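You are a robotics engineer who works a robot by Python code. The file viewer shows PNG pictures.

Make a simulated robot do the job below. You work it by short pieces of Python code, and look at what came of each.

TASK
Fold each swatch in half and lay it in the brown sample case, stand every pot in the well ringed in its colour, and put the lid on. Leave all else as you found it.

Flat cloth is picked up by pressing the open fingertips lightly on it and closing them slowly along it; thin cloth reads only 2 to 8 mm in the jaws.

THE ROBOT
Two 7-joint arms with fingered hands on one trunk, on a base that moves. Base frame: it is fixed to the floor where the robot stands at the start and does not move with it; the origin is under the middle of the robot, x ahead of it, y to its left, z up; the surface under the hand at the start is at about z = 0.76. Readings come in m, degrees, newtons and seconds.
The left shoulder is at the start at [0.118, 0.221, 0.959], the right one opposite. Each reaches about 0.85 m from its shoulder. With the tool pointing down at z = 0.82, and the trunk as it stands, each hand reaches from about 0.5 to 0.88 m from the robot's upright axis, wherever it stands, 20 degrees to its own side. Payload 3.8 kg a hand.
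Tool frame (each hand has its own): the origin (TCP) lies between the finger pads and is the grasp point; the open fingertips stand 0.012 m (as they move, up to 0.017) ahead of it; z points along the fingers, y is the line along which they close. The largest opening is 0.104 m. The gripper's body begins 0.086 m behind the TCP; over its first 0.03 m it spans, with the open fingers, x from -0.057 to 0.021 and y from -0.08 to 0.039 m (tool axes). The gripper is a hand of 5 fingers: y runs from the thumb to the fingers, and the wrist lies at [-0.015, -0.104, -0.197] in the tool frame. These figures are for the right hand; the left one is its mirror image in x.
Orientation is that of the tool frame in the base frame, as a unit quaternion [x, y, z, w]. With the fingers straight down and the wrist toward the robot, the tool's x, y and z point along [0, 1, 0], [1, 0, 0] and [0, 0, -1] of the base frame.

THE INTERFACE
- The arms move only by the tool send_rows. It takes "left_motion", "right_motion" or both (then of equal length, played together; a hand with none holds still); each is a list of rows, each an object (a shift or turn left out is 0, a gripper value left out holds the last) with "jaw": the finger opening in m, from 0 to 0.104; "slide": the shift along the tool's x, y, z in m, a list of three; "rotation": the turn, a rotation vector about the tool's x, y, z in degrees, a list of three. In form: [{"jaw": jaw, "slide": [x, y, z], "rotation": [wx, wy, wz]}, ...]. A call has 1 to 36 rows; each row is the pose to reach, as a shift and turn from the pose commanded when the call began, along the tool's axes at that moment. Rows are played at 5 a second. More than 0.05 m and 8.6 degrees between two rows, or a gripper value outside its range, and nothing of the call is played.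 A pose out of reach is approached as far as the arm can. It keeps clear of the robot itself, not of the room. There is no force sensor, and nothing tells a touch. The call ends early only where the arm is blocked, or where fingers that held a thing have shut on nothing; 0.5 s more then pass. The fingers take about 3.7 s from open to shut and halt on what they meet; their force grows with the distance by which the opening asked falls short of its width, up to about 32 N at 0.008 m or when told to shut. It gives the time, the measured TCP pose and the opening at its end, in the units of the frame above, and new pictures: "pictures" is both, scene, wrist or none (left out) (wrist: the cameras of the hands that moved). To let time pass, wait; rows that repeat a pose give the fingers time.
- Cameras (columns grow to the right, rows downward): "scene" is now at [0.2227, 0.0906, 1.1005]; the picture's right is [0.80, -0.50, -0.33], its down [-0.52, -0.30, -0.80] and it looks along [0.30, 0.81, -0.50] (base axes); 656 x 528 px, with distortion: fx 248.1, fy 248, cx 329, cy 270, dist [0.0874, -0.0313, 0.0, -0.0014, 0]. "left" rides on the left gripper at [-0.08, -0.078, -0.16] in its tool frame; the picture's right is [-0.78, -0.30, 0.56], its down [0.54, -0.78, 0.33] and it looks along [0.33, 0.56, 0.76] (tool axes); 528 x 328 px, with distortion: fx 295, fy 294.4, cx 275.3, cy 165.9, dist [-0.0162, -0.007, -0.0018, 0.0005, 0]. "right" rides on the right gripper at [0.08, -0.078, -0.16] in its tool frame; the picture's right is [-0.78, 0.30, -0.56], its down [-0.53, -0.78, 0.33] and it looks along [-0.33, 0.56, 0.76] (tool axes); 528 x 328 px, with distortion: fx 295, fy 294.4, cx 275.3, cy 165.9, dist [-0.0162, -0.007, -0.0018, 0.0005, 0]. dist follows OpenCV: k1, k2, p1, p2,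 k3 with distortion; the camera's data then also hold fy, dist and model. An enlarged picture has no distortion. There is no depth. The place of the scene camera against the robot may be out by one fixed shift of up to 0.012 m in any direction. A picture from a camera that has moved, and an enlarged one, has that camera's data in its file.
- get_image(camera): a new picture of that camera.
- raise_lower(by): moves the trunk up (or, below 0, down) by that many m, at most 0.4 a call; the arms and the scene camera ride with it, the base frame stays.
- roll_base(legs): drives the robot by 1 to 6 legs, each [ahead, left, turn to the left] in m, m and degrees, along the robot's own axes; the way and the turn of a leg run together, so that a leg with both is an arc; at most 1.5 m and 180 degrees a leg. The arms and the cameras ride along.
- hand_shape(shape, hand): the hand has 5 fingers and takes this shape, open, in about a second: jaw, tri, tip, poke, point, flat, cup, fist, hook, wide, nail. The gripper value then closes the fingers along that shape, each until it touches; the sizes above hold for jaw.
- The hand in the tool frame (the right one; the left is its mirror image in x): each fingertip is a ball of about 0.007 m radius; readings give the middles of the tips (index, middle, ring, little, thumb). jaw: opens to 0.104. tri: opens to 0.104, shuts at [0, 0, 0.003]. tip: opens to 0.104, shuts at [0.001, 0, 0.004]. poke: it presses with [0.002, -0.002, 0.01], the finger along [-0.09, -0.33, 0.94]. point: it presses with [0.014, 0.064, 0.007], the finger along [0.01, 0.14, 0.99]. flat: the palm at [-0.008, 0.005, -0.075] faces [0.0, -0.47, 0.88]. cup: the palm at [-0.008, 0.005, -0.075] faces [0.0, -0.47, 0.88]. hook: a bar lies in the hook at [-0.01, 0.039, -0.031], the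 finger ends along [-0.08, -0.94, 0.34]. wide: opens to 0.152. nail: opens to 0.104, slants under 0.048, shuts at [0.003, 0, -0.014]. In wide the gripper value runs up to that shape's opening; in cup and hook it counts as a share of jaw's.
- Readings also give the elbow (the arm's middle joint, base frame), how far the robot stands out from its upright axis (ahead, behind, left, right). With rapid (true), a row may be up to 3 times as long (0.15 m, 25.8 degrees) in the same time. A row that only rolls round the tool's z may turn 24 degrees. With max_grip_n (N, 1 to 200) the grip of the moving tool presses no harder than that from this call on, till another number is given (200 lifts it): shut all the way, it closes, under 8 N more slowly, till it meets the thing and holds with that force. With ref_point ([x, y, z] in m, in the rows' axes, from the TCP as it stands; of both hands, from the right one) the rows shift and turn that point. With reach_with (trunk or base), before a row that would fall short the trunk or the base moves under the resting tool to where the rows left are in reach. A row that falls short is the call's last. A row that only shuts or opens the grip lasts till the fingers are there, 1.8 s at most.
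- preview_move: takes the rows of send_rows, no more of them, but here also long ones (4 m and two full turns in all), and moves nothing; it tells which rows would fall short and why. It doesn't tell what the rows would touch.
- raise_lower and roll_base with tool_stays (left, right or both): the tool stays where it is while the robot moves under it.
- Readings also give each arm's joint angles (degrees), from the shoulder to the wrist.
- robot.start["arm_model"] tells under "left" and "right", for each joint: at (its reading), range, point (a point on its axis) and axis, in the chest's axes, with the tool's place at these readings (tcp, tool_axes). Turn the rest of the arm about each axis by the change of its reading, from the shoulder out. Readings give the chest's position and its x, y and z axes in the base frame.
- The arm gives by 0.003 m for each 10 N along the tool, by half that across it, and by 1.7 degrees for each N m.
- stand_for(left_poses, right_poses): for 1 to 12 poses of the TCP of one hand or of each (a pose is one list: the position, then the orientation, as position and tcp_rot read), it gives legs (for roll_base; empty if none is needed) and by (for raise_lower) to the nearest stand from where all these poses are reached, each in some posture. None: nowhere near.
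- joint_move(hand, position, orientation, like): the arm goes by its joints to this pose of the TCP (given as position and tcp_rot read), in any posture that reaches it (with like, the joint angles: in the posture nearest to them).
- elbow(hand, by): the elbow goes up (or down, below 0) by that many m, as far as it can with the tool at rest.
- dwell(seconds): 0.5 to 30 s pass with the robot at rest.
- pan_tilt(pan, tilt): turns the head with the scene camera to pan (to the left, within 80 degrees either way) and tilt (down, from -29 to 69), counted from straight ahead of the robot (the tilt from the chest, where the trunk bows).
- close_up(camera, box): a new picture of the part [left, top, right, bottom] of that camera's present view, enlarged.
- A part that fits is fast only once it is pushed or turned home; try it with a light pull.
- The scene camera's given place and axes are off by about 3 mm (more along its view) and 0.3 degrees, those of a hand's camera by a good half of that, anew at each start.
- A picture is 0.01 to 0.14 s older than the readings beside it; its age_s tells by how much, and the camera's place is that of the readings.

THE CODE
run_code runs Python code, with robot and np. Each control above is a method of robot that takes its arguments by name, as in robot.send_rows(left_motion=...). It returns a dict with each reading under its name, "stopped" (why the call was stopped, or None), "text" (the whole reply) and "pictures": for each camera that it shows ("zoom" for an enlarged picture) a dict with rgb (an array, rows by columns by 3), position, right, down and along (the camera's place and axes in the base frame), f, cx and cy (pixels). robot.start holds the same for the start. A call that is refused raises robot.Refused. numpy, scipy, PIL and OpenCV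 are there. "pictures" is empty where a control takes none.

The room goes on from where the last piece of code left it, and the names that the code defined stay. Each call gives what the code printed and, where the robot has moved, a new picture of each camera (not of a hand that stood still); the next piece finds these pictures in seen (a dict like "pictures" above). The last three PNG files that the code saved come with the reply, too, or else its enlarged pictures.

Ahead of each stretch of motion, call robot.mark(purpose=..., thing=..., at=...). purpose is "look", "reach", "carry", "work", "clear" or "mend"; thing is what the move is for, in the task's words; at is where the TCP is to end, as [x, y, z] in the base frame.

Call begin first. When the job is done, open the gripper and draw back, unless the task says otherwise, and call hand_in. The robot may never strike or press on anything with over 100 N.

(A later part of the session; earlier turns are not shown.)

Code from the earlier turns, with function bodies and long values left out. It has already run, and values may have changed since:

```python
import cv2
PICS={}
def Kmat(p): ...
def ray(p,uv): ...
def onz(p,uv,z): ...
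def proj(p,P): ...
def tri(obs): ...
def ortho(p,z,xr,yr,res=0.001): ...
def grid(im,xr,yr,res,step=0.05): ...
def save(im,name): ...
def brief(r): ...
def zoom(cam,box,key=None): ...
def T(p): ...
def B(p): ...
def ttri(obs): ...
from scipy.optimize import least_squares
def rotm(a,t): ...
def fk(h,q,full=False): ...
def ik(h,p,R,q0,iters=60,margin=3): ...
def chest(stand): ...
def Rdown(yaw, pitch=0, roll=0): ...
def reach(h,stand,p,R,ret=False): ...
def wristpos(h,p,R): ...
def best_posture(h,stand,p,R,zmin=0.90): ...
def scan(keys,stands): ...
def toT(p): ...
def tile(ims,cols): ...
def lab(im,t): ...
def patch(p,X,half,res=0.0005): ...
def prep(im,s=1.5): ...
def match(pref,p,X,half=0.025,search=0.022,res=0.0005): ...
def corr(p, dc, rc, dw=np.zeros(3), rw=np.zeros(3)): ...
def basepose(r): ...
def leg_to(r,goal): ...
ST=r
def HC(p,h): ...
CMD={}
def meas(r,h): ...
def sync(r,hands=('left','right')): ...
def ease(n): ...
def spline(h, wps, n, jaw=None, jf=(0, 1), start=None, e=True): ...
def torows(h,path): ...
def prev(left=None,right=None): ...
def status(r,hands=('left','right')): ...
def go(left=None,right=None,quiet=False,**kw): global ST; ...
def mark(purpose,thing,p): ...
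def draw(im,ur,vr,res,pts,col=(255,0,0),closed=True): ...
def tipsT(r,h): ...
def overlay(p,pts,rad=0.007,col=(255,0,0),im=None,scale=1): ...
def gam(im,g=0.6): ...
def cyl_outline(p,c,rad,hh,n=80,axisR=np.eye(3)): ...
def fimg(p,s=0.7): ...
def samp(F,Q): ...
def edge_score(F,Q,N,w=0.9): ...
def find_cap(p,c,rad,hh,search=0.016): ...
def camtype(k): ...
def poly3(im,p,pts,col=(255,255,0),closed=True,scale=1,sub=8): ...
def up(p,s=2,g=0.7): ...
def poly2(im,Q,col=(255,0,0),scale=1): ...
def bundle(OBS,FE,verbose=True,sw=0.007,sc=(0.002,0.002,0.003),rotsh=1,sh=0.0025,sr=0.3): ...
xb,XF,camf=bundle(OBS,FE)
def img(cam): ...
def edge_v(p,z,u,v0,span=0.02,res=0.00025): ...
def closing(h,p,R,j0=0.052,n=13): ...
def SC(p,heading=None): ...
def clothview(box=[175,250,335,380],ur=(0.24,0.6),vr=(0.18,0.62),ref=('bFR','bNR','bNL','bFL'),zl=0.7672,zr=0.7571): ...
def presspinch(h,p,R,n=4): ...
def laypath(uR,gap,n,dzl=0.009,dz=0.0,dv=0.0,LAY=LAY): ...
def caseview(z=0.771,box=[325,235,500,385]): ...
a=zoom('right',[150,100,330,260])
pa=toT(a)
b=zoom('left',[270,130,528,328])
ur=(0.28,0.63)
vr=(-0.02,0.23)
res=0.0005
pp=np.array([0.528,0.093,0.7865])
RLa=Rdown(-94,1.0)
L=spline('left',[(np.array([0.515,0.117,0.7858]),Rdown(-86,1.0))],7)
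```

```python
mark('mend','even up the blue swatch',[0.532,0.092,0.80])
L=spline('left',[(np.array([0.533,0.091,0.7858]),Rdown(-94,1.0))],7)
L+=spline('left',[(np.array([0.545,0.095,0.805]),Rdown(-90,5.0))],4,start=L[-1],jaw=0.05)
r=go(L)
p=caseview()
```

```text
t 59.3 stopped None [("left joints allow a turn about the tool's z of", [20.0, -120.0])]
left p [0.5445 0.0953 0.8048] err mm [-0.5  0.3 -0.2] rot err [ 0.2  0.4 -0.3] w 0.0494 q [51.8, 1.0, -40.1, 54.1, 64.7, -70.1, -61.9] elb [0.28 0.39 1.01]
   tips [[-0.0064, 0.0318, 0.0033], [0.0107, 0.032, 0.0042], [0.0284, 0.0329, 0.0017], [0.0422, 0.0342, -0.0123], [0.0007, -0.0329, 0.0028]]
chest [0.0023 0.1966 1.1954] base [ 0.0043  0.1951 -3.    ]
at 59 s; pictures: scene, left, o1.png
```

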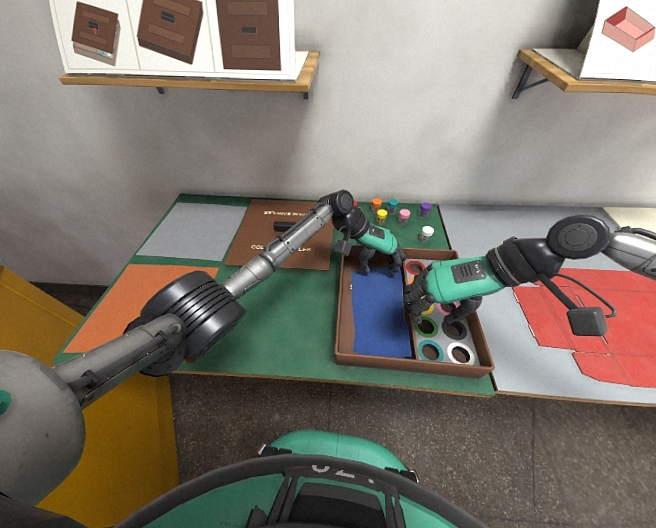

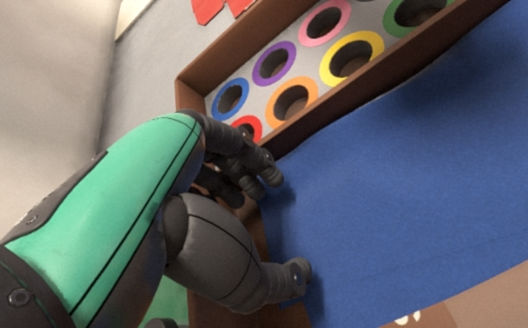

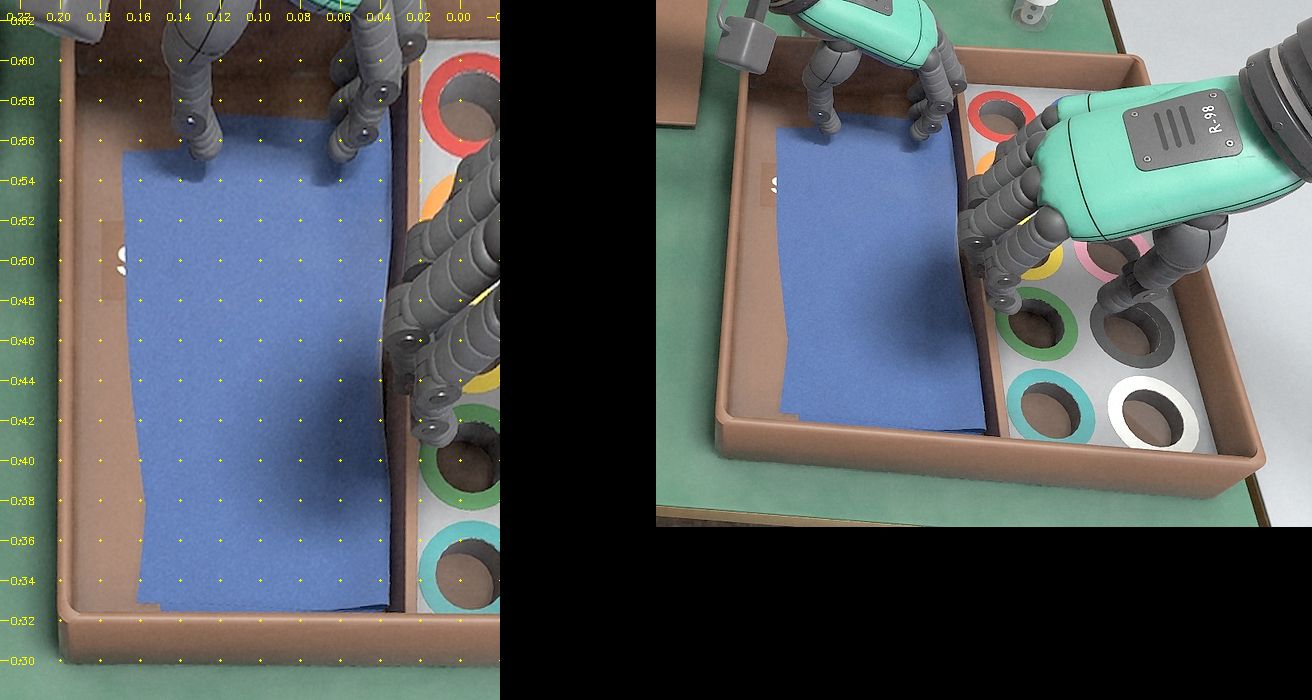

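```python
sync(ST);CMD['left'][2]=0.05;CMD['right'][2]=0.04
def tcp_for(tipT,R,tip): return np.array(tipT)-R@np.array(tip)
RI=Rdown(5,-3,0)
for rl in (-6,6):
    Rt=Rdown(5,-3,rl);print(rl,[(Rt@np.array(t))[2].round(4) for t in ([0.006,0.059,0.003],[-0.011,0.059,0.004],[-0.028,0.06,0],[0,-0.06,0.002])])
```

```text
-6 [np.float64(-0.0067), np.float64(-0.0059), np.float64(-0.0002), np.float64(0.0012)]
6 [np.float64(-0.0054), np.float64(-0.0082), np.float64(-0.0061), np.float64(0.0012)]
at 59 s; pictures: none, as the robot has not moved
```

```python
RI=Rdown(5,-3,-6);IDX=np.array([0.0055,0.0585,0.0033])
tgt=tcp_for([0.563,0.130,0.795],RI,IDX)
mark('mend','even up the blue swatch',tgt)
L=spline('left',[(np.array([0.54,0.12,0.87]),Rdown(-90,3)),(np.array([0.51,0.30,0.90]),Rdown(-96)),(np.array([0.50,0.40,0.90]),Rdown(-100))],18,jaw=0.06)
R=spline('right',[(np.array([0.39,0.03,0.90]),Rdown(55,-1,-2)),(tgt+[-0.03,-0.02,0.07],Rdown(15,-3,-5)),(tgt,RI)],18,jaw=0.104)
prev(L,R)
r=go(L,R)
p=caseview()
```

```text
every row is in reach
left fingertips at the last pose, as now bent (base frame): [[0.405, 0.458, 0.896], [0.422, 0.459, 0.896], [0.439, 0.458, 0.899], [0.453, 0.458, 0.912], [0.409, 0.524, 0.897]]
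right fingertips at the last pose, as now bent (base frame): [[0.496, 0.231, 0.797], [0.501, 0.215, 0.799], [0.506, 0.199, 0.804], [0.513, 0.187, 0.818], [0.445, 0.21, 0.801]]
t 63.3 stopped None [("left joints allow a turn about the tool's z of", [110.0, -150.0]), ("right joints allow a turn about the tool's z of", [120.0, -140.0])]
left p [0.4992 0.4    0.8998] err mm [-0.8  0.  -0.2] rot err [-0.3 -0.3  0.3] w 0.0588 q [41.2, 40.1, -23.3, 86.4, 85.0, -97.6, -72.5] elb [0.22 0.58 1.02]
   tips [[-0.0059, 0.0368, 0.0042], [0.0109, 0.0369, 0.0036], [0.0276, 0.0381, 0.0], [0.0438, 0.0388, -0.0118], [-0.0004, -0.0379, 0.003]]
right p [0.5063 0.121  0.8026] err mm [0.9 1.2 0.7] rot err [ 0.  -0.3  0.2] w 0.0988 q [67.0, 31.3, -87.8, 98.9, 29.6, -71.1, 66.9] elb [ 0.26 -0.17  1.07]
   tips [[0.0061, 0.0577, 0.0033], [-0.0113, 0.0586, 0.0042], [-0.0283, 0.0594, 0.0003], [-0.0443, 0.0574, -0.0191], [0.0009, -0.0593, 0.0014]]
chest [0.0023 0.1968 1.1958] base [ 0.0043  0.1951 -3.    ]
at 63 s; pictures: scene, right, left, o1.png
```

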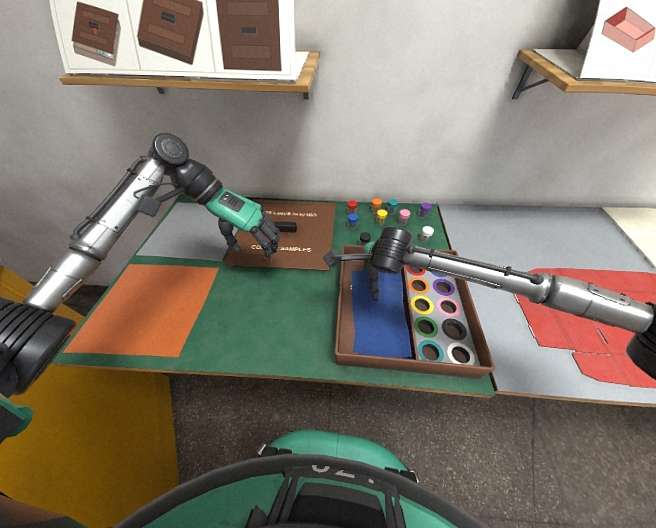

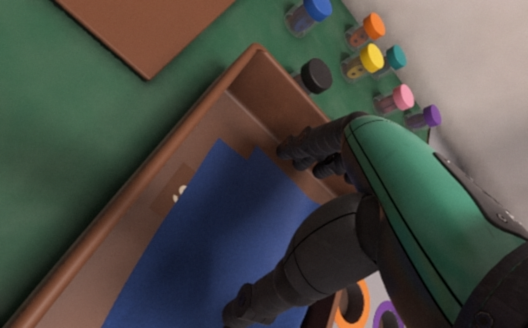

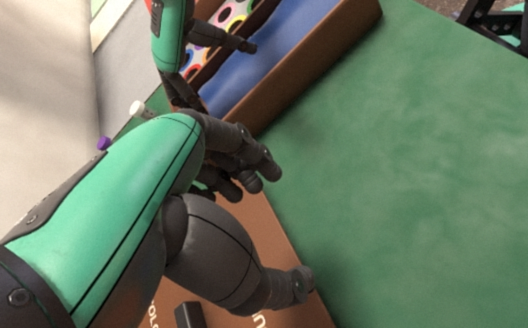

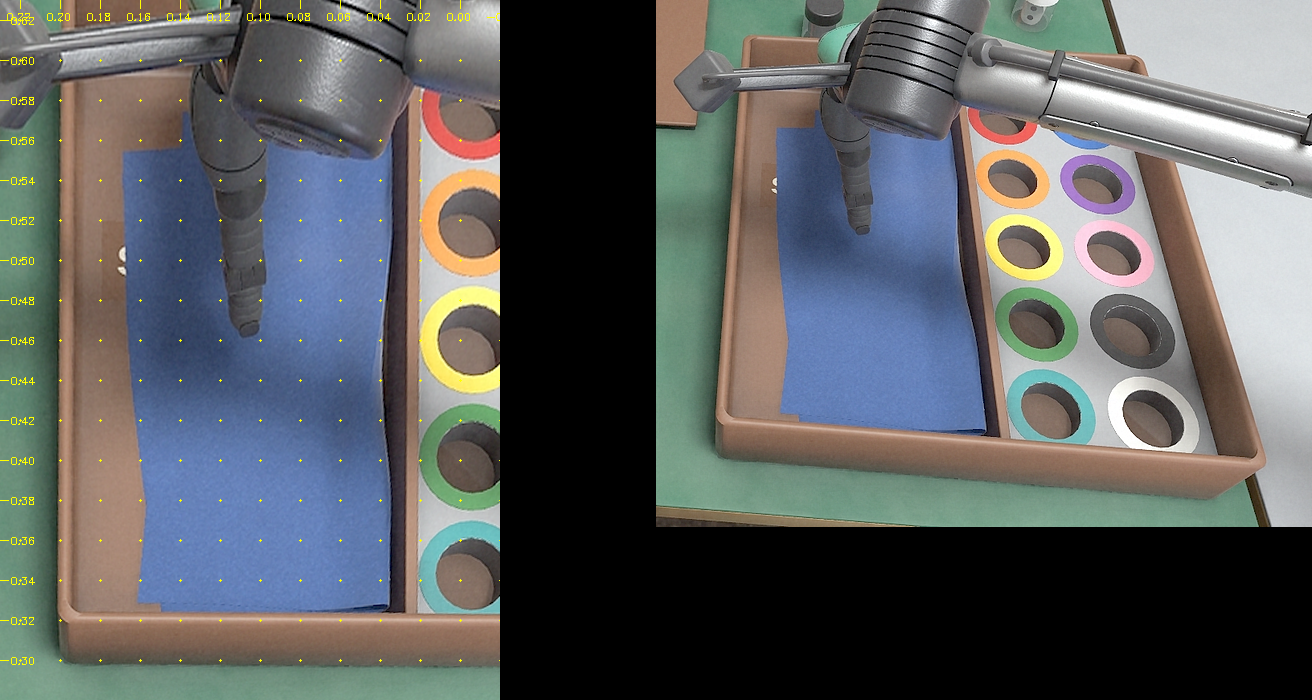

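```python
def fitcam(p,obs,sh=0.004,sr=0.35,px=0.4,pivot=None):
    X=np.array([o[0] for o in obs]);uv=np.array([o[1] for o in obs])
    pv=p['position'] if pivot is None else pivot
    def cam(x): return corr(p,np.zeros(3),np.zeros(3),x[:3]+np.cross(x[3:],p['position']-pv),x[3:])
    S=least_squares(lambda x:np.r_[((proj(cam(x),X)-uv)/px).ravel(),x[:3]/sh,x[3:]/np.radians(sr)],np.zeros(6),x_scale=0.001,loss='soft_l1')
    print('  fit shift mm',(S.x[:3]*1000).round(1),'rot',np.degrees(S.x[3:]).round(2),'res px',np.linalg.norm(proj(cam(S.x),X)-uv,axis=1).round(1))
    return cam(S.x),S.x
p=HC(seen['right'],'r');obs=[]
for n in ('blue','black','orange','yellow','pink','purple'):
    uv,sc=find_cap(p,XF['c_'+n],0.0157,0.0112,0.008);obs.append((XF['c_'+n],uv));print(n,sc,uv-proj(p,XF['c_'+n])[0])
obs.append((XF['rimFL'],np.array([256,45.])))
pc,x=fitcam(p,obs,pivot=meas(ST,'right')[0])
print(onz(pc,[(257,147),(219,139),(248,158)],0.769))
```

```text
Traceback (most recent call last):
  File "code55", line 11, in <module>
    uv,sc=find_cap(p,XF['c_'+n],0.0157,0.0112,0.008);obs.append((XF['c_'+n],uv));print(n,sc,uv-proj(p,XF['c_'+n])[0])
                                                                                            ~~^~~~~~~~~~~~~~~~~~~~~~
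TypeError: unsupported operand type(s) for -: 'NoneType' and 'float'
at 63 s; pictures: none, as the robot has not moved
```

```python
obs=[]
for n in ('blue','black','orange','yellow','pink','purple'):
    uv,sc=find_cap(p,XF['c_'+n],0.0157,0.0112,0.008)
    if uv is not None: obs.append((XF['c_'+n],uv));print(n,sc,uv-proj(p,XF['c_'+n])[0])
obs.append((XF['rimFL'],np.array([256,46.])))
pc,x=fitcam(p,obs,pivot=meas(ST,'right')[0])
print(onz(pc,[(257,147),(219,139),(248,158)],0.769))
```

```text
black 6.7143402099609375 [-4.3506  0.6472]
orange 6.565316677093506 [-3.5776 -0.7948]
yellow 8.163079261779785 [-3.3865 -0.1976]
pink 7.613907814025879 [-2.856  -0.4517]
purple 5.819748878479004 [-2.3598 -0.9972]
  fit shift mm [0.5 1.4 3.5] rot [ 0.07  0.06 -0.77] res px [1.4 0.5 0.2 0.3 0.6 0.6]
[[0.5732 0.14   0.769 ]
 [0.5542 0.1705 0.769 ]
 [0.5587 0.142  0.769 ]]
at 63 s; pictures: none, as the robot has not moved
```

```python
sync(ST,['right']);CMD['right'][2]=0.104
off=np.array([0.0008,0.001,0.003])
a=tcp_for(np.array([0.5675,0.131,0.7735])-off,RI,IDX)
b=tcp_for(np.array([0.565,0.147,0.7735])-off,RI,IDX)
c=tcp_for(np.array([0.558,0.161,0.7735])-off,RI,IDX)
R=spline('right',[(a,RI)],4)
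R+=spline('right',[(b,RI),(c,RI)],8,start=R[-1])
r=go(right=R)
a_=zoom('right',[170,90,330,220])
p=caseview()
```

```text
t 65.9 stopped None [("right joints allow a turn about the tool's z of", [110.0, -130.0])]
right p [0.4995 0.1493 0.7776] err mm [-0.2 -0.5  0.2] rot err [-0.   0.1  0.3] w 0.0988 q [65.4, 26.0, -89.7, 94.8, 27.2, -71.1, 69.5] elb [ 0.26 -0.14  1.05]
   tips [[0.0061, 0.0577, 0.0033], [-0.0113, 0.0586, 0.0042], [-0.0283, 0.0594, 0.0003], [-0.0443, 0.0572, -0.0195], [0.0009, -0.0593, 0.0014]]
chest [0.0028 0.1967 1.1945] base [ 0.0043  0.1951 -3.    ]
at 66 s; pictures: scene, right, o1.png
```

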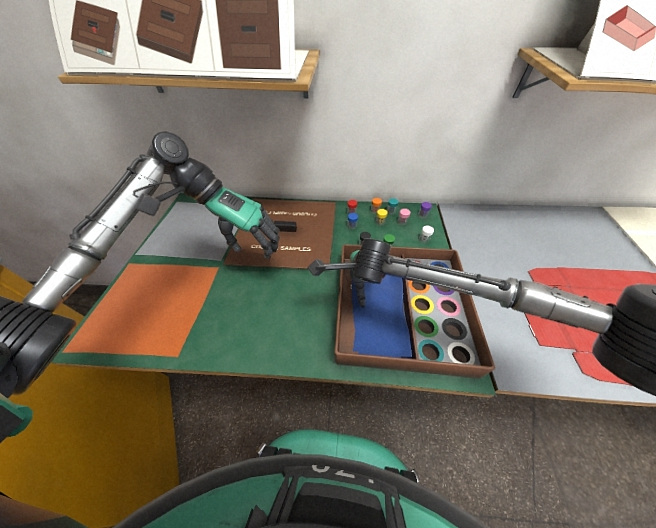

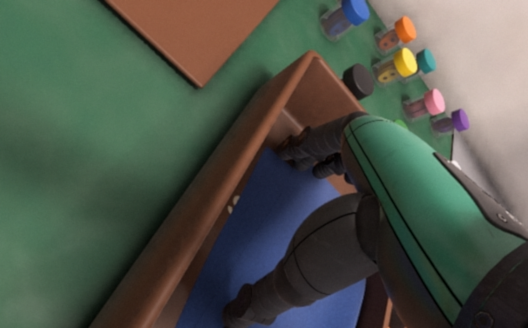

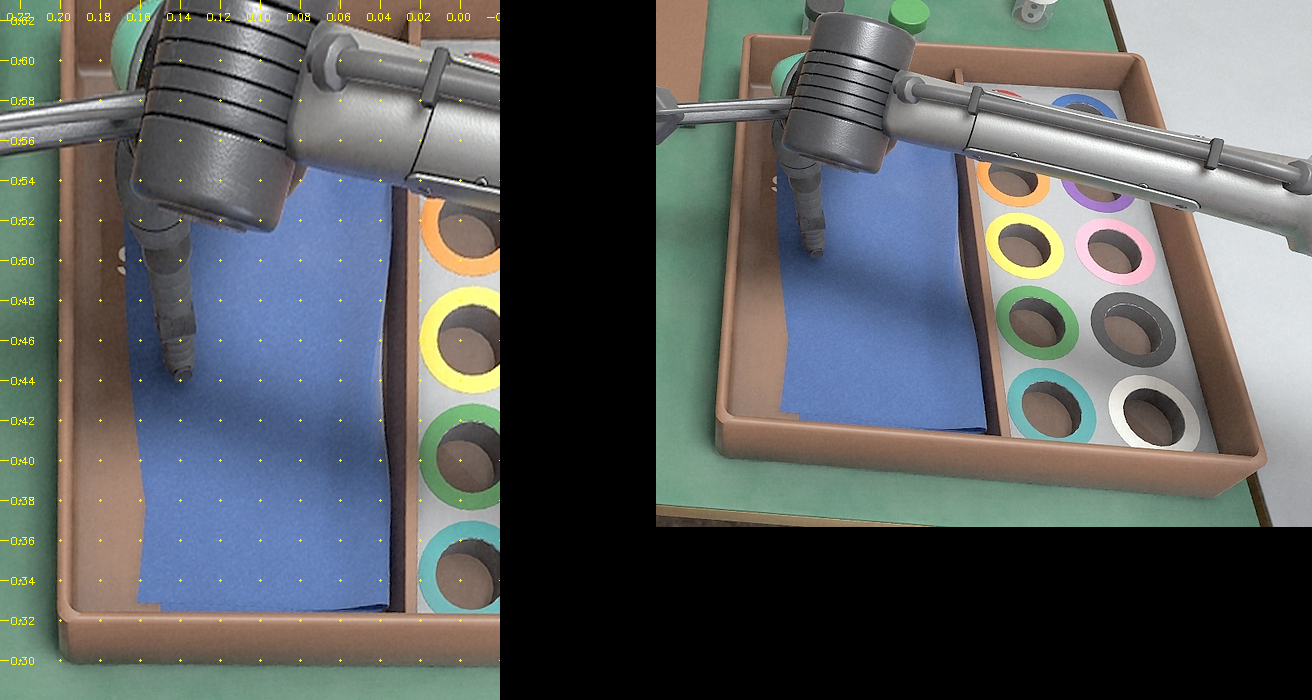

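```python
a_=zoom('right',[230,110,350,200]);pa=HC(a_,'r')
p=HC(img('right'),'r');obs=[]
for n in ('blue','black','orange','yellow','pink','purple'):
    uv,sc=find_cap(p,XF['c_'+n],0.0157,0.0112,0.008)
    if uv is not None: obs.append((XF['c_'+n],uv));print(n,sc,uv-proj(p,XF['c_'+n])[0])
obs.append((XF['rimFL'],np.array([312,53.])))
pc,x=fitcam(p,obs,pivot=meas(ST,'right')[0])
print(tipsT(ST,'right')+x[:3])
im=cv2.resize(overlay(pa,tipsT(ST,'right'),im=gam(a_['rgb'],0.45)),None,fx=2,fy=2,interpolation=cv2.INTER_CUBIC)
save(im,'o1.png')
```

```text
black 6.3447418212890625 [-3.7556  0.04  ]
orange 6.5632123947143555 [-3.6886 -0.6101]
yellow 8.128582954406738 [-3.3876 -0.1733]
pink 7.02310037612915 [-2.9619 -0.2246]
purple 6.260142803192139 [-2.4986 -0.8339]
  fit shift mm [1.1 1.7 2.4] rot [-0.03 -0.11 -0.77] res px [1.6 0.5 0.3 0.4 0.6 0.7]
[[0.5572 0.162  0.773 ]
 [0.5598 0.1448 0.7738]
 [0.5624 0.1284 0.7795]
 [0.5626 0.1146 0.8009]
 [0.4415 0.1463 0.7817]]
at 66 s; pictures: o1.png
```

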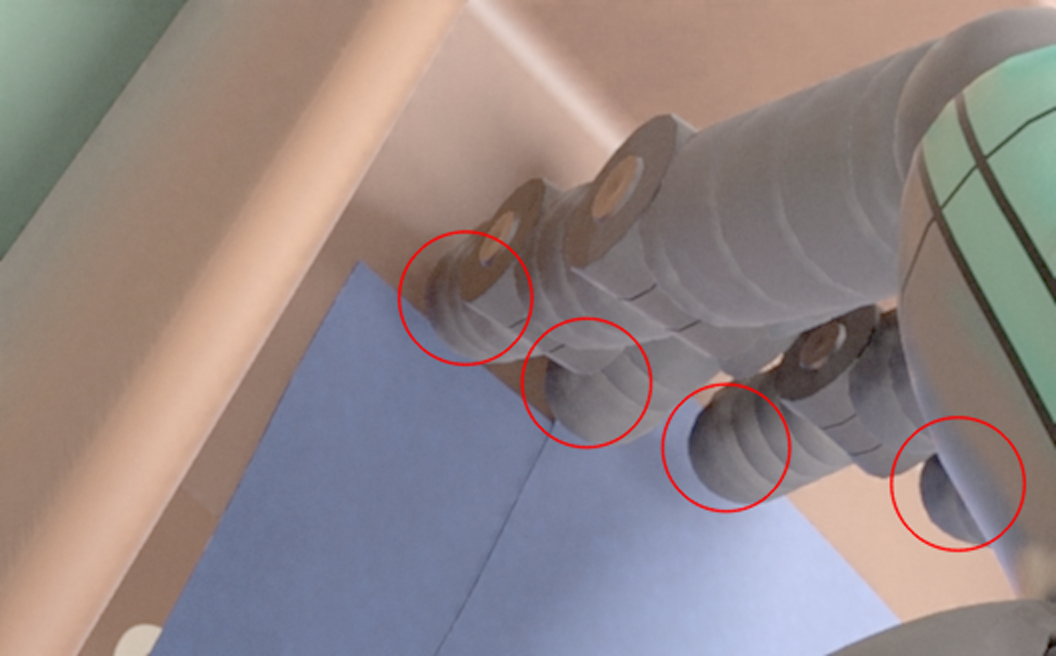

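```python
off=np.array([0.0,0.0015,0.007])
a=tcp_for(np.array([0.5675,0.131,0.7735])-off,RI,IDX)
R=spline('right',[(a+[0,0.004,0.007],RI),(a,RI)],6)
r=go(right=R)
a_=zoom('right',[230,110,350,200]);pa=HC(a_,'r')
save(cv2.resize(gam(a_['rgb'],0.45),None,fx=2,fy=2,interpolation=cv2.INTER_CUBIC),'o1.png')
```

```text
t 67.5 stopped None [("right joints allow a turn about the tool's z of", [110.0, -130.0])]
right p [0.5092 0.1196 0.7754] err mm [-0.8  0.3  2. ] rot err [ 0.  -0.1  0.4] w 0.0988 q [65.8, 30.0, -89.9, 95.0, 28.0, -67.6, 67.8] elb [ 0.25 -0.16  1.06]
   tips [[0.0061, 0.0577, 0.0033], [-0.0115, 0.0602, 0.0046], [-0.0283, 0.0594, 0.0003], [-0.0443, 0.0572, -0.0195], [0.0009, -0.0593, 0.0014]]
chest [0.0019 0.1968 1.1953] base [ 0.0043  0.1951 -2.9   ]
at 68 s; pictures: scene, right, o1.png
```

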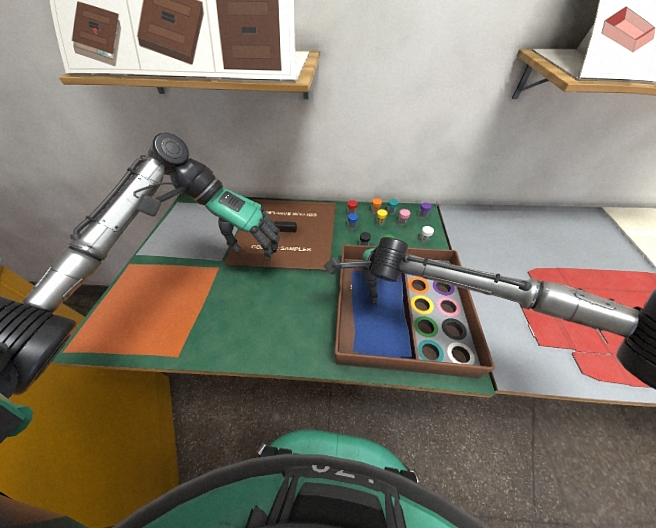

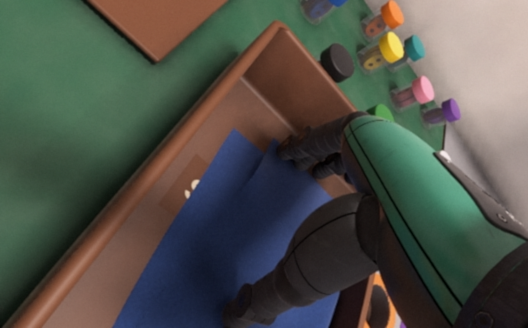

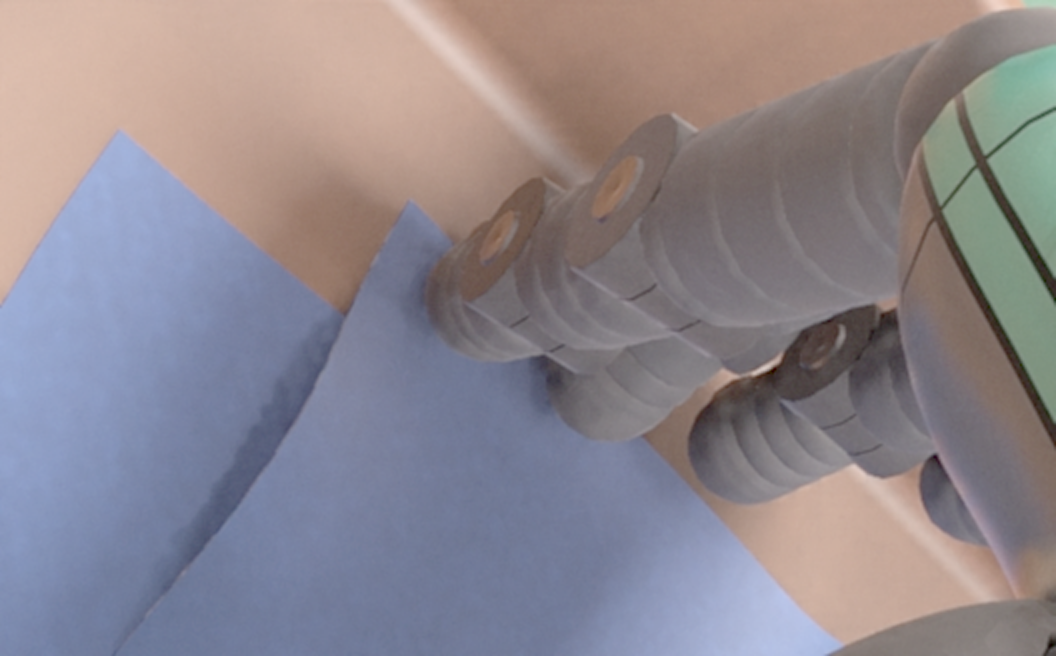

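```python
R=spline('right',[(a+[-0.002,0.016,0.0005],RI),(a+[-0.012,0.029,0.001],RI)],9)
r=go(right=R)
a_=zoom('right',[200,100,360,220])
p=caseview()
save(cv2.resize(gam(a_['rgb'],0.45),None,fx=2,fy=2,interpolation=cv2.INTER_CUBIC),'o2.png')
```

```text
t 69.8 stopped None [("right joints allow a turn about the tool's z of", [110.0, -130.0])]
right p [0.4974 0.148  0.7755] err mm [-0.6 -0.3  1.1] rot err [ 0.  -0.2  0.1] w 0.0973 q [64.9, 26.2, -89.9, 95.1, 26.4, -70.9, 70.1] elb [ 0.26 -0.14  1.05]
   tips [[0.006, 0.0588, 0.0032], [-0.0115, 0.0602, 0.0046], [-0.0283, 0.0594, 0.0003], [-0.0443, 0.0572, -0.0195], [0.0009, -0.0593, 0.0014]]
chest [0.0023 0.1965 1.1953] base [ 0.0043  0.1951 -3.    ]
at 70 s; pictures: scene, right, o1.png, o2.png
```

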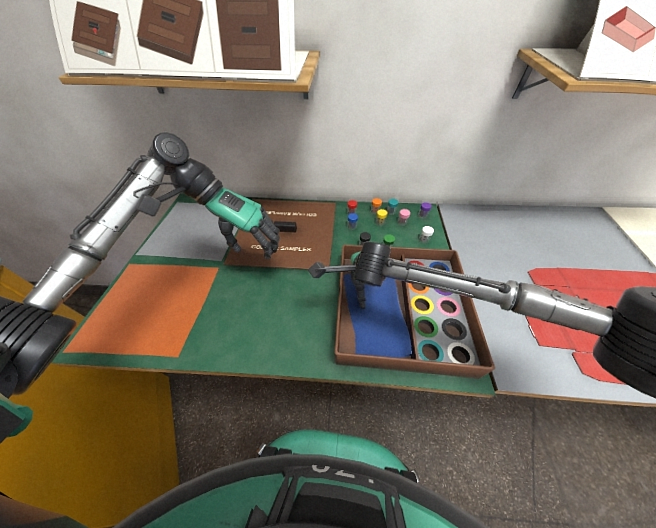

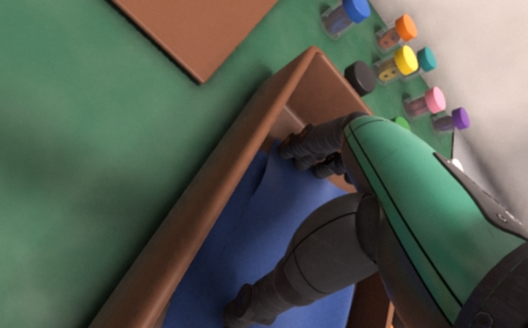

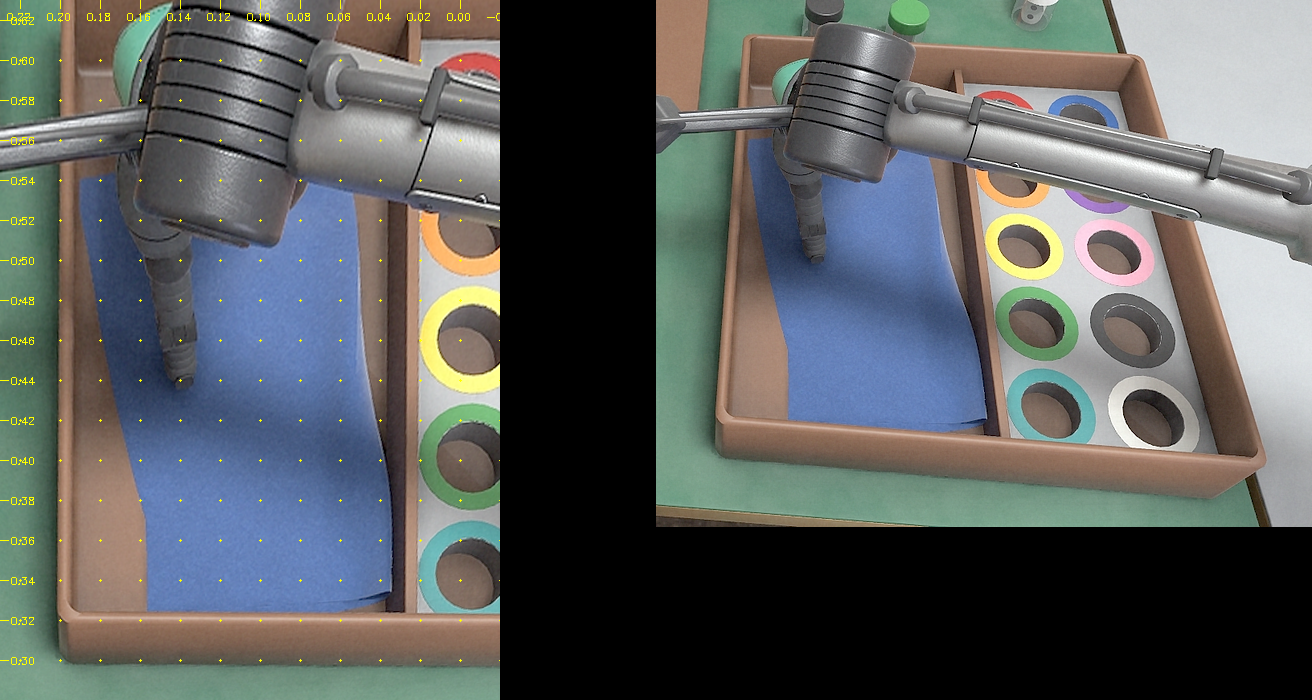

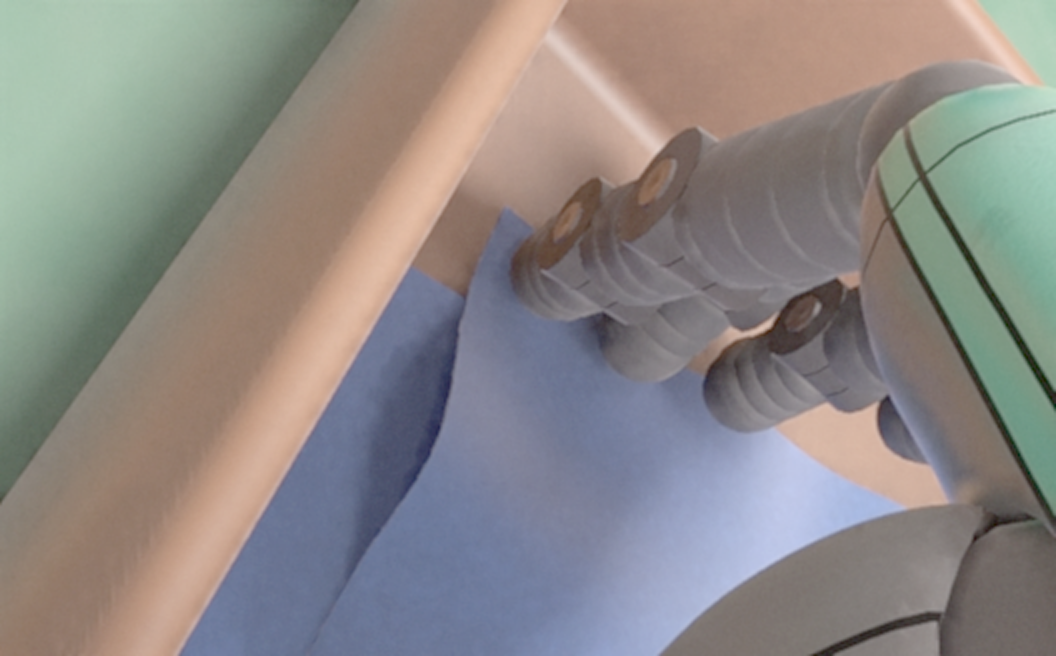

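```python
R=spline('right',[(a+[-0.015,0.044,0.001],RI)],6)
r=go(right=R)
a_=zoom('right',[200,100,360,220])
p=caseview()
save(cv2.resize(gam(a_['rgb'],0.45),None,fx=2,fy=2,interpolation=cv2.INTER_CUBIC),'o2.png')
```

```text
t 73.8 stopped None [("right joints allow a turn about the tool's z of", [100.0, -130.0])]
right p [0.4951 0.162  0.7753] err mm [ 0.1 -1.3  0.9] rot err [-0.1 -0.3  0.2] w 0.1015 q [64.6, 23.9, -89.8, 94.0, 25.7, -72.3, 70.7] elb [ 0.26 -0.13  1.05]
   tips [[0.006, 0.0588, 0.0032], [-0.0102, 0.0574, 0.0033], [-0.0283, 0.0594, 0.0003], [-0.0443, 0.0572, -0.0195], [0.0009, -0.0593, 0.0014]]
chest [0.0023 0.1966 1.1952] base [ 0.0043  0.1951 -3.    ]
at 74 s; pictures: scene, right, o1.png, o2.png
```

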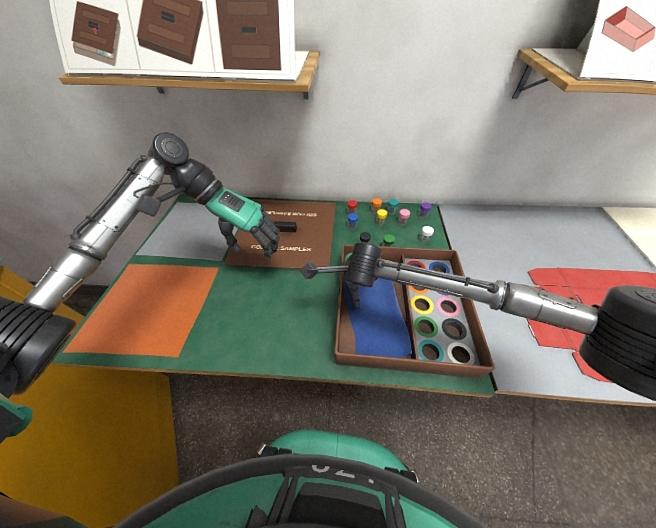

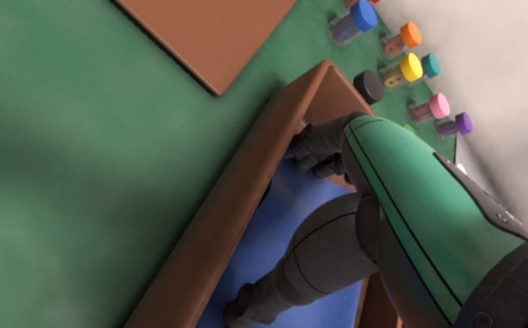

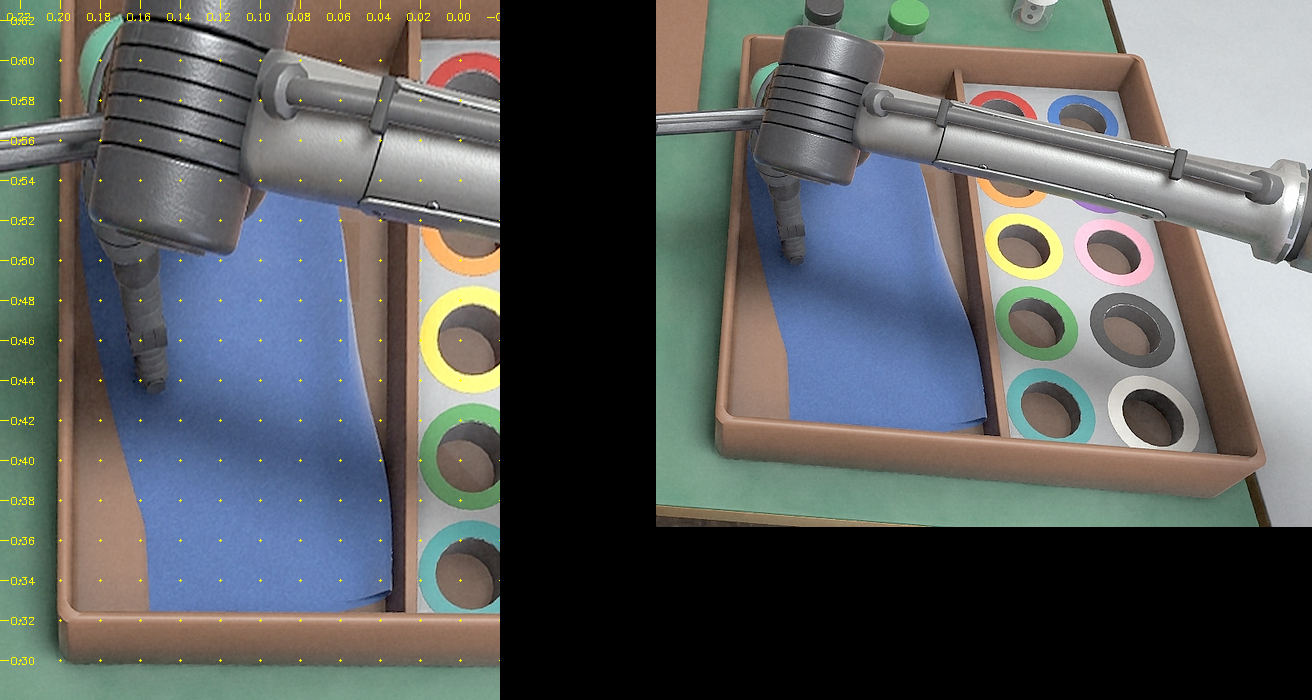

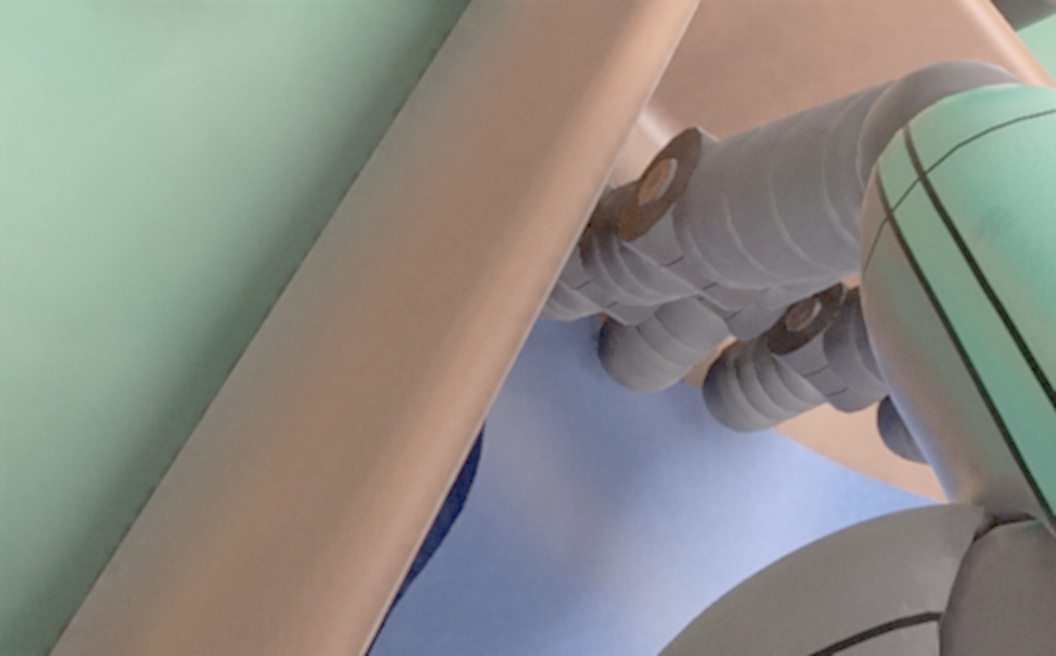

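```python
pr=CMD['right'][0]
R=spline('right',[(pr+[0,-0.002,0.015],RI),(np.array([0.455,0.105,0.815]),RI)],7)
r=go(right=R)
a_=zoom('right',[140,60,400,260])
p=caseview()
save(cv2.resize(gam(a_['rgb'],0.5),None,fx=2,fy=2,interpolation=cv2.INTER_CUBIC),'o2.png')
```

```text
t 75.6 stopped None [("right joints allow a turn about the tool's z of", [110.0, -220.0])]
right p [0.4539 0.1044 0.8149] err mm [-1.1 -0.6 -0.1] rot err [0.1 0.1 0.3] w 0.1019 q [66.0, 38.8, -88.6, 112.5, 27.9, -75.9, 70.8] elb [ 0.23 -0.2   1.07]
   tips [[0.006, 0.0588, 0.0032], [-0.0108, 0.0589, 0.0038], [-0.0283, 0.0594, 0.0003], [-0.0443, 0.0572, -0.0195], [0.0009, -0.0593, 0.0014]]
chest [0.0023 0.1964 1.195 ] base [ 0.0043  0.1951 -2.9   ]
at 76 s; pictures: scene, right, o1.png, o2.png
```

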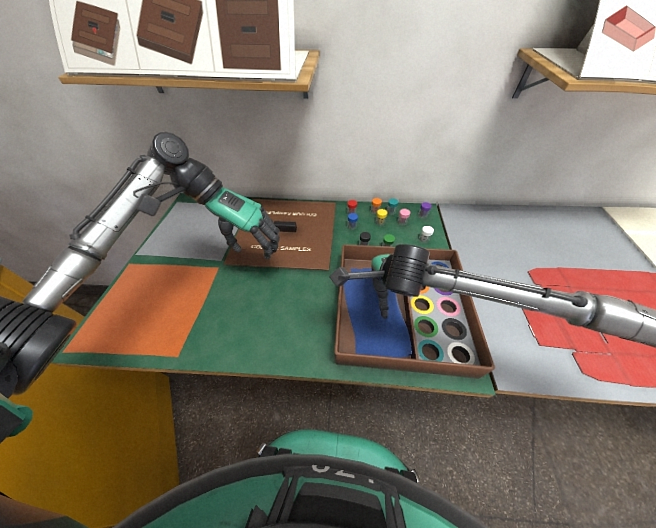

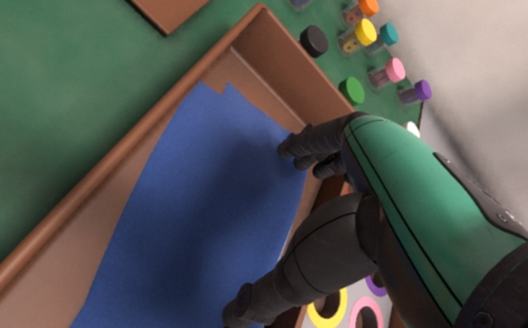

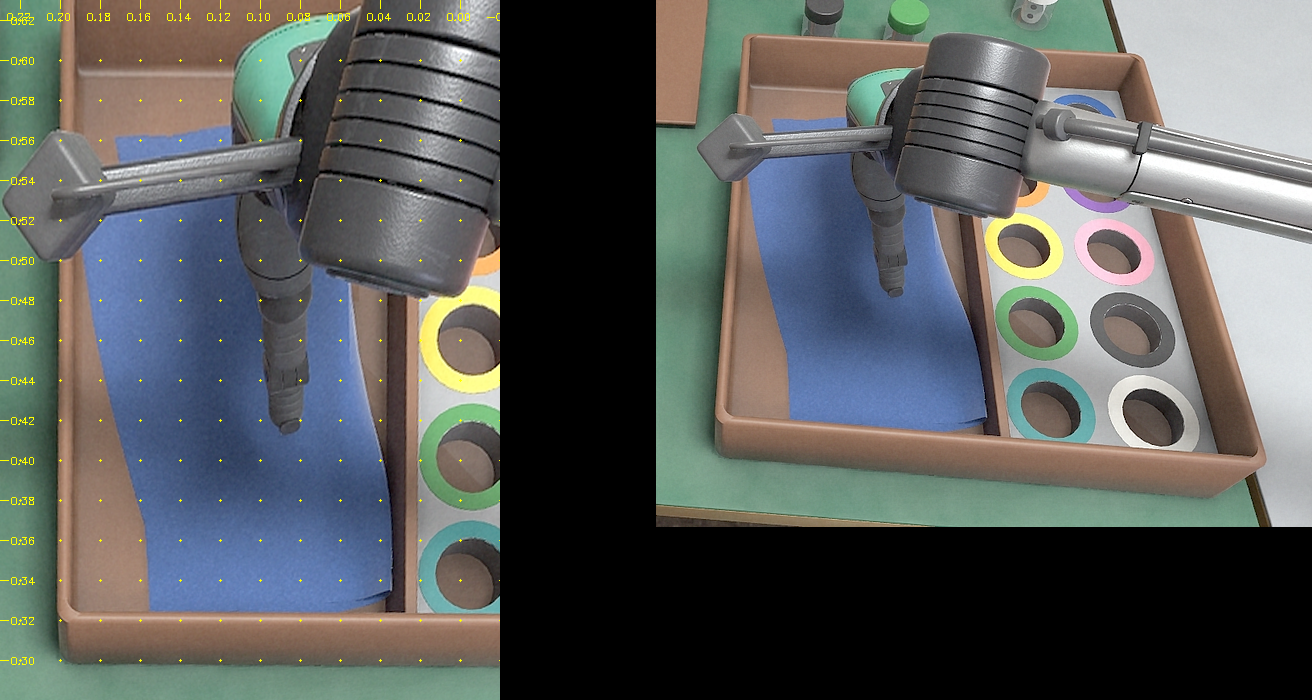

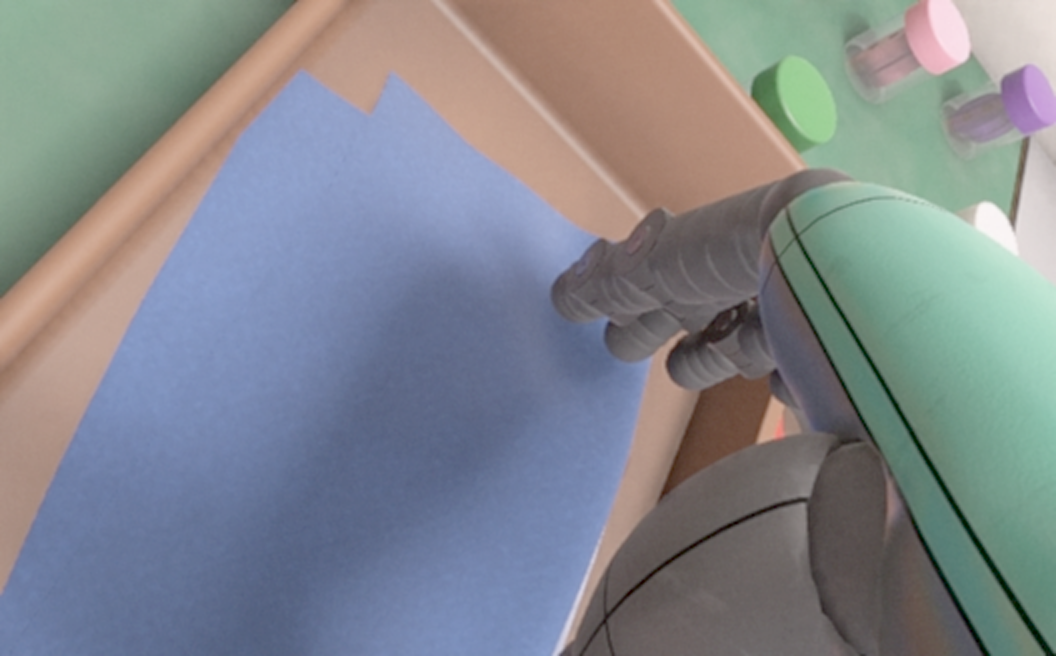

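```python
a=tcp_for(np.array([0.527,0.135,0.7675]),RI,IDX)
RI2=Rdown(0,-3,-6)
b=tcp_for(np.array([0.537,0.115,0.7675]),RI2,IDX)
R=spline('right',[(a+[0,0,0.012],RI),(a,RI)],5)
R+=spline('right',[(b,RI2)],6,start=R[-1])
R+=spline('right',[(b+[0,0,0.03],RI2),(np.array([0.42,0.16,0.88]),Rdown(25,-1,-2)),(np.array([0.36,0.33,0.90]),Rdown(68))],14,start=R[-1],jaw=0.06)
r=go(right=R)
p=caseview()
```

```text
t 81.4 stopped None [("right joints allow a turn about the tool's z of", [140.0, -130.0])]
right p [0.3595 0.3294 0.8998] err mm [-0.5 -0.6 -0.2] rot err [0.  0.1 0. ] w 0.0608 q [76.2, 17.3, -89.0, 109.3, 56.7, -57.1, 24.4] elb [ 0.3 -0.1  1.1]
   tips [[0.0063, 0.0368, 0.0039], [-0.0106, 0.0366, 0.0042], [-0.0271, 0.0377, -0.0002], [-0.0429, 0.0401, -0.0119], [0.0007, -0.0382, 0.0037]]
chest [0.0022 0.1966 1.196 ] base [ 0.0043  0.1951 -3.    ]
at 81 s; pictures: scene, right, o1.png
```

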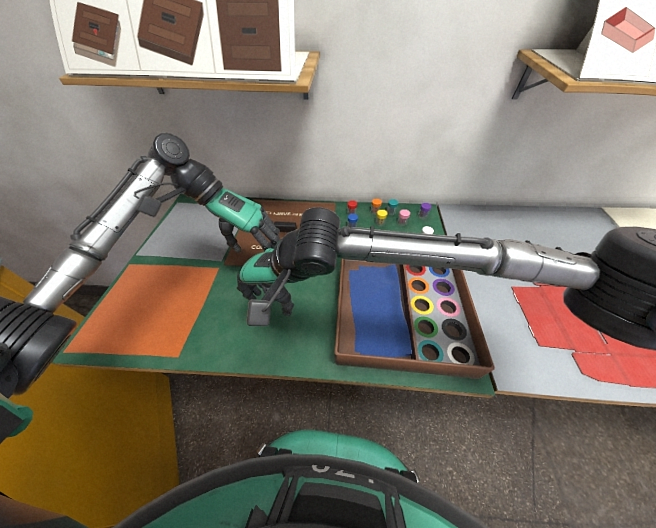

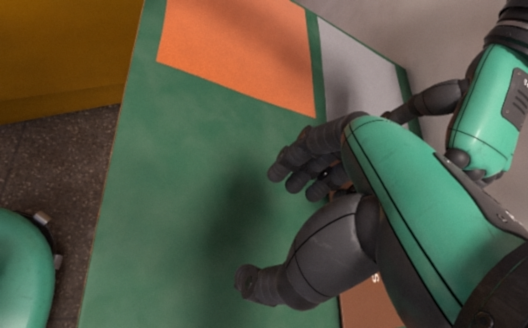

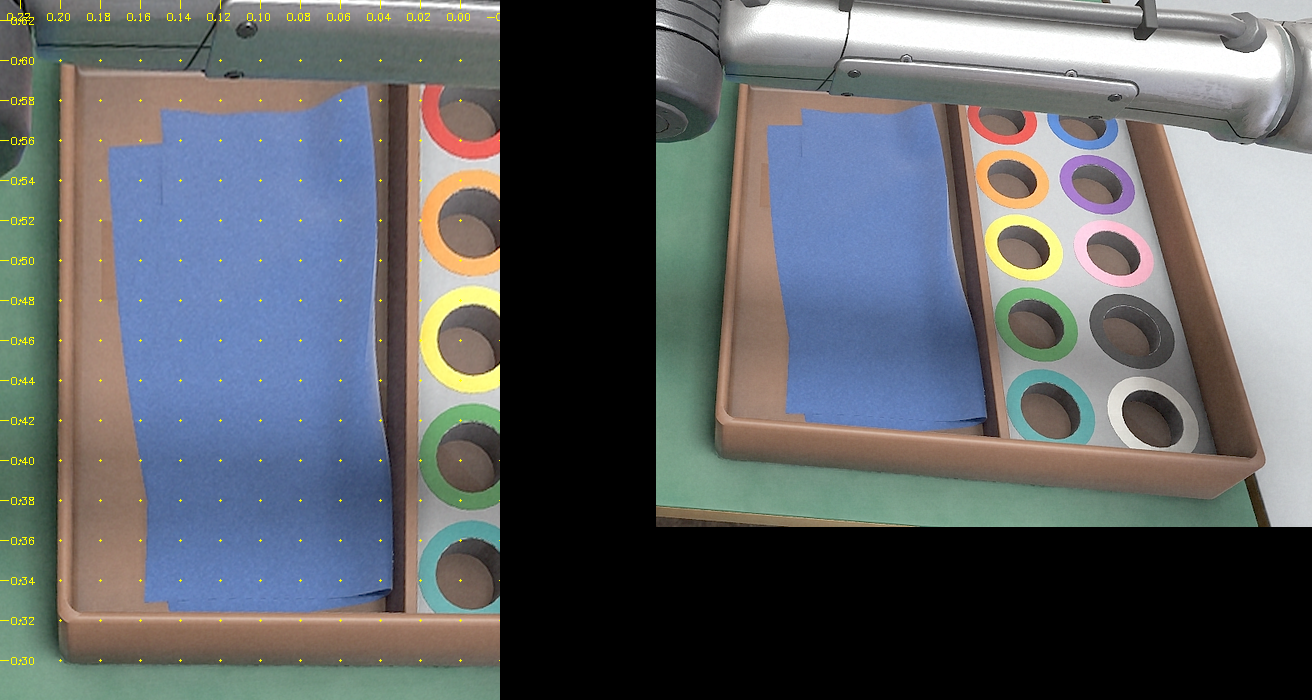

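```python
p=toT(PICS['r7']);p2=toT(PICS['r9'])
print('freezer plinth',onz(p,[(48,118),(192,129)],0.0))
for z in (0.06,0.12): print('freezer body',z,onz(p,[(28,89),(205,113)],z))
for z in (0.08,0.15,0.22): print('base',z,onz(p,[(0,184),(45,208),(60,250),(55,290),(40,326),(74,222),(68,274)],z).round(3).tolist())
ps=SC(PICS['s6'],8.2)
for z in (0.1,0.2): print('base scene',z,onz(ps,[(262,447),(290,433),(330,431),(380,445),(415,473)],z).round(3).tolist())
print('freezer scene floor',onz(ps,[(170,375),(179,482)],0.06))
print(ST['stands out'])
```

```text
freezer plinth [[-0.0424  0.7112  0.    ]
 [ 0.3175  0.9454 -0.    ]]
freezer body 0.06 [[-0.1073  0.7315  0.06  ]
 [ 0.3236  0.9958  0.06  ]]
freezer body 0.12 [[-0.0834  0.7044  0.12  ]
 [ 0.3187  0.9511  0.12  ]]
base 0.08 [[0.005, 0.48, 0.08], [0.112, 0.474, 0.08], [0.193, 0.402, 0.08], [0.233, 0.322, 0.08], [0.247, 0.249, 0.08], [0.183, 0.472, 0.08], [0.238, 0.362, 0.08]]
base 0.15 [[0.025, 0.468, 0.15], [0.123, 0.462, 0.15], [0.198, 0.396, 0.15], [0.234, 0.323, 0.15], [0.248, 0.255, 0.15], [0.188, 0.461, 0.15], [0.239, 0.359, 0.15]]
base 0.22 [[0.044, 0.456, 0.22], [0.134, 0.45, 0.22], [0.202, 0.39, 0.22], [0.236, 0.323, 0.22], [0.248, 0.261, 0.22], [0.193, 0.449, 0.22], [0.24, 0.356, 0.22]]
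base scene 0.1 [[0.186, 0.471, 0.1], [0.237, 0.37, 0.1], [0.255, 0.211, 0.1], [0.227, 0.013, 0.1], [0.156, -0.11, 0.1]]
base scene 0.2 [[0.181, 0.448, 0.2], [0.228, 0.355, 0.2], [0.244, 0.209, 0.2], [0.218, 0.027, 0.2], [0.154, -0.085, 0.2]]
freezer scene floor [[0.431  0.9818 0.06  ]
 [0.0671 0.7616 0.06  ]]
[0.56, 0.34, 0.48, 0.34]
at 81 s; pictures: none, as the robot has not moved
```

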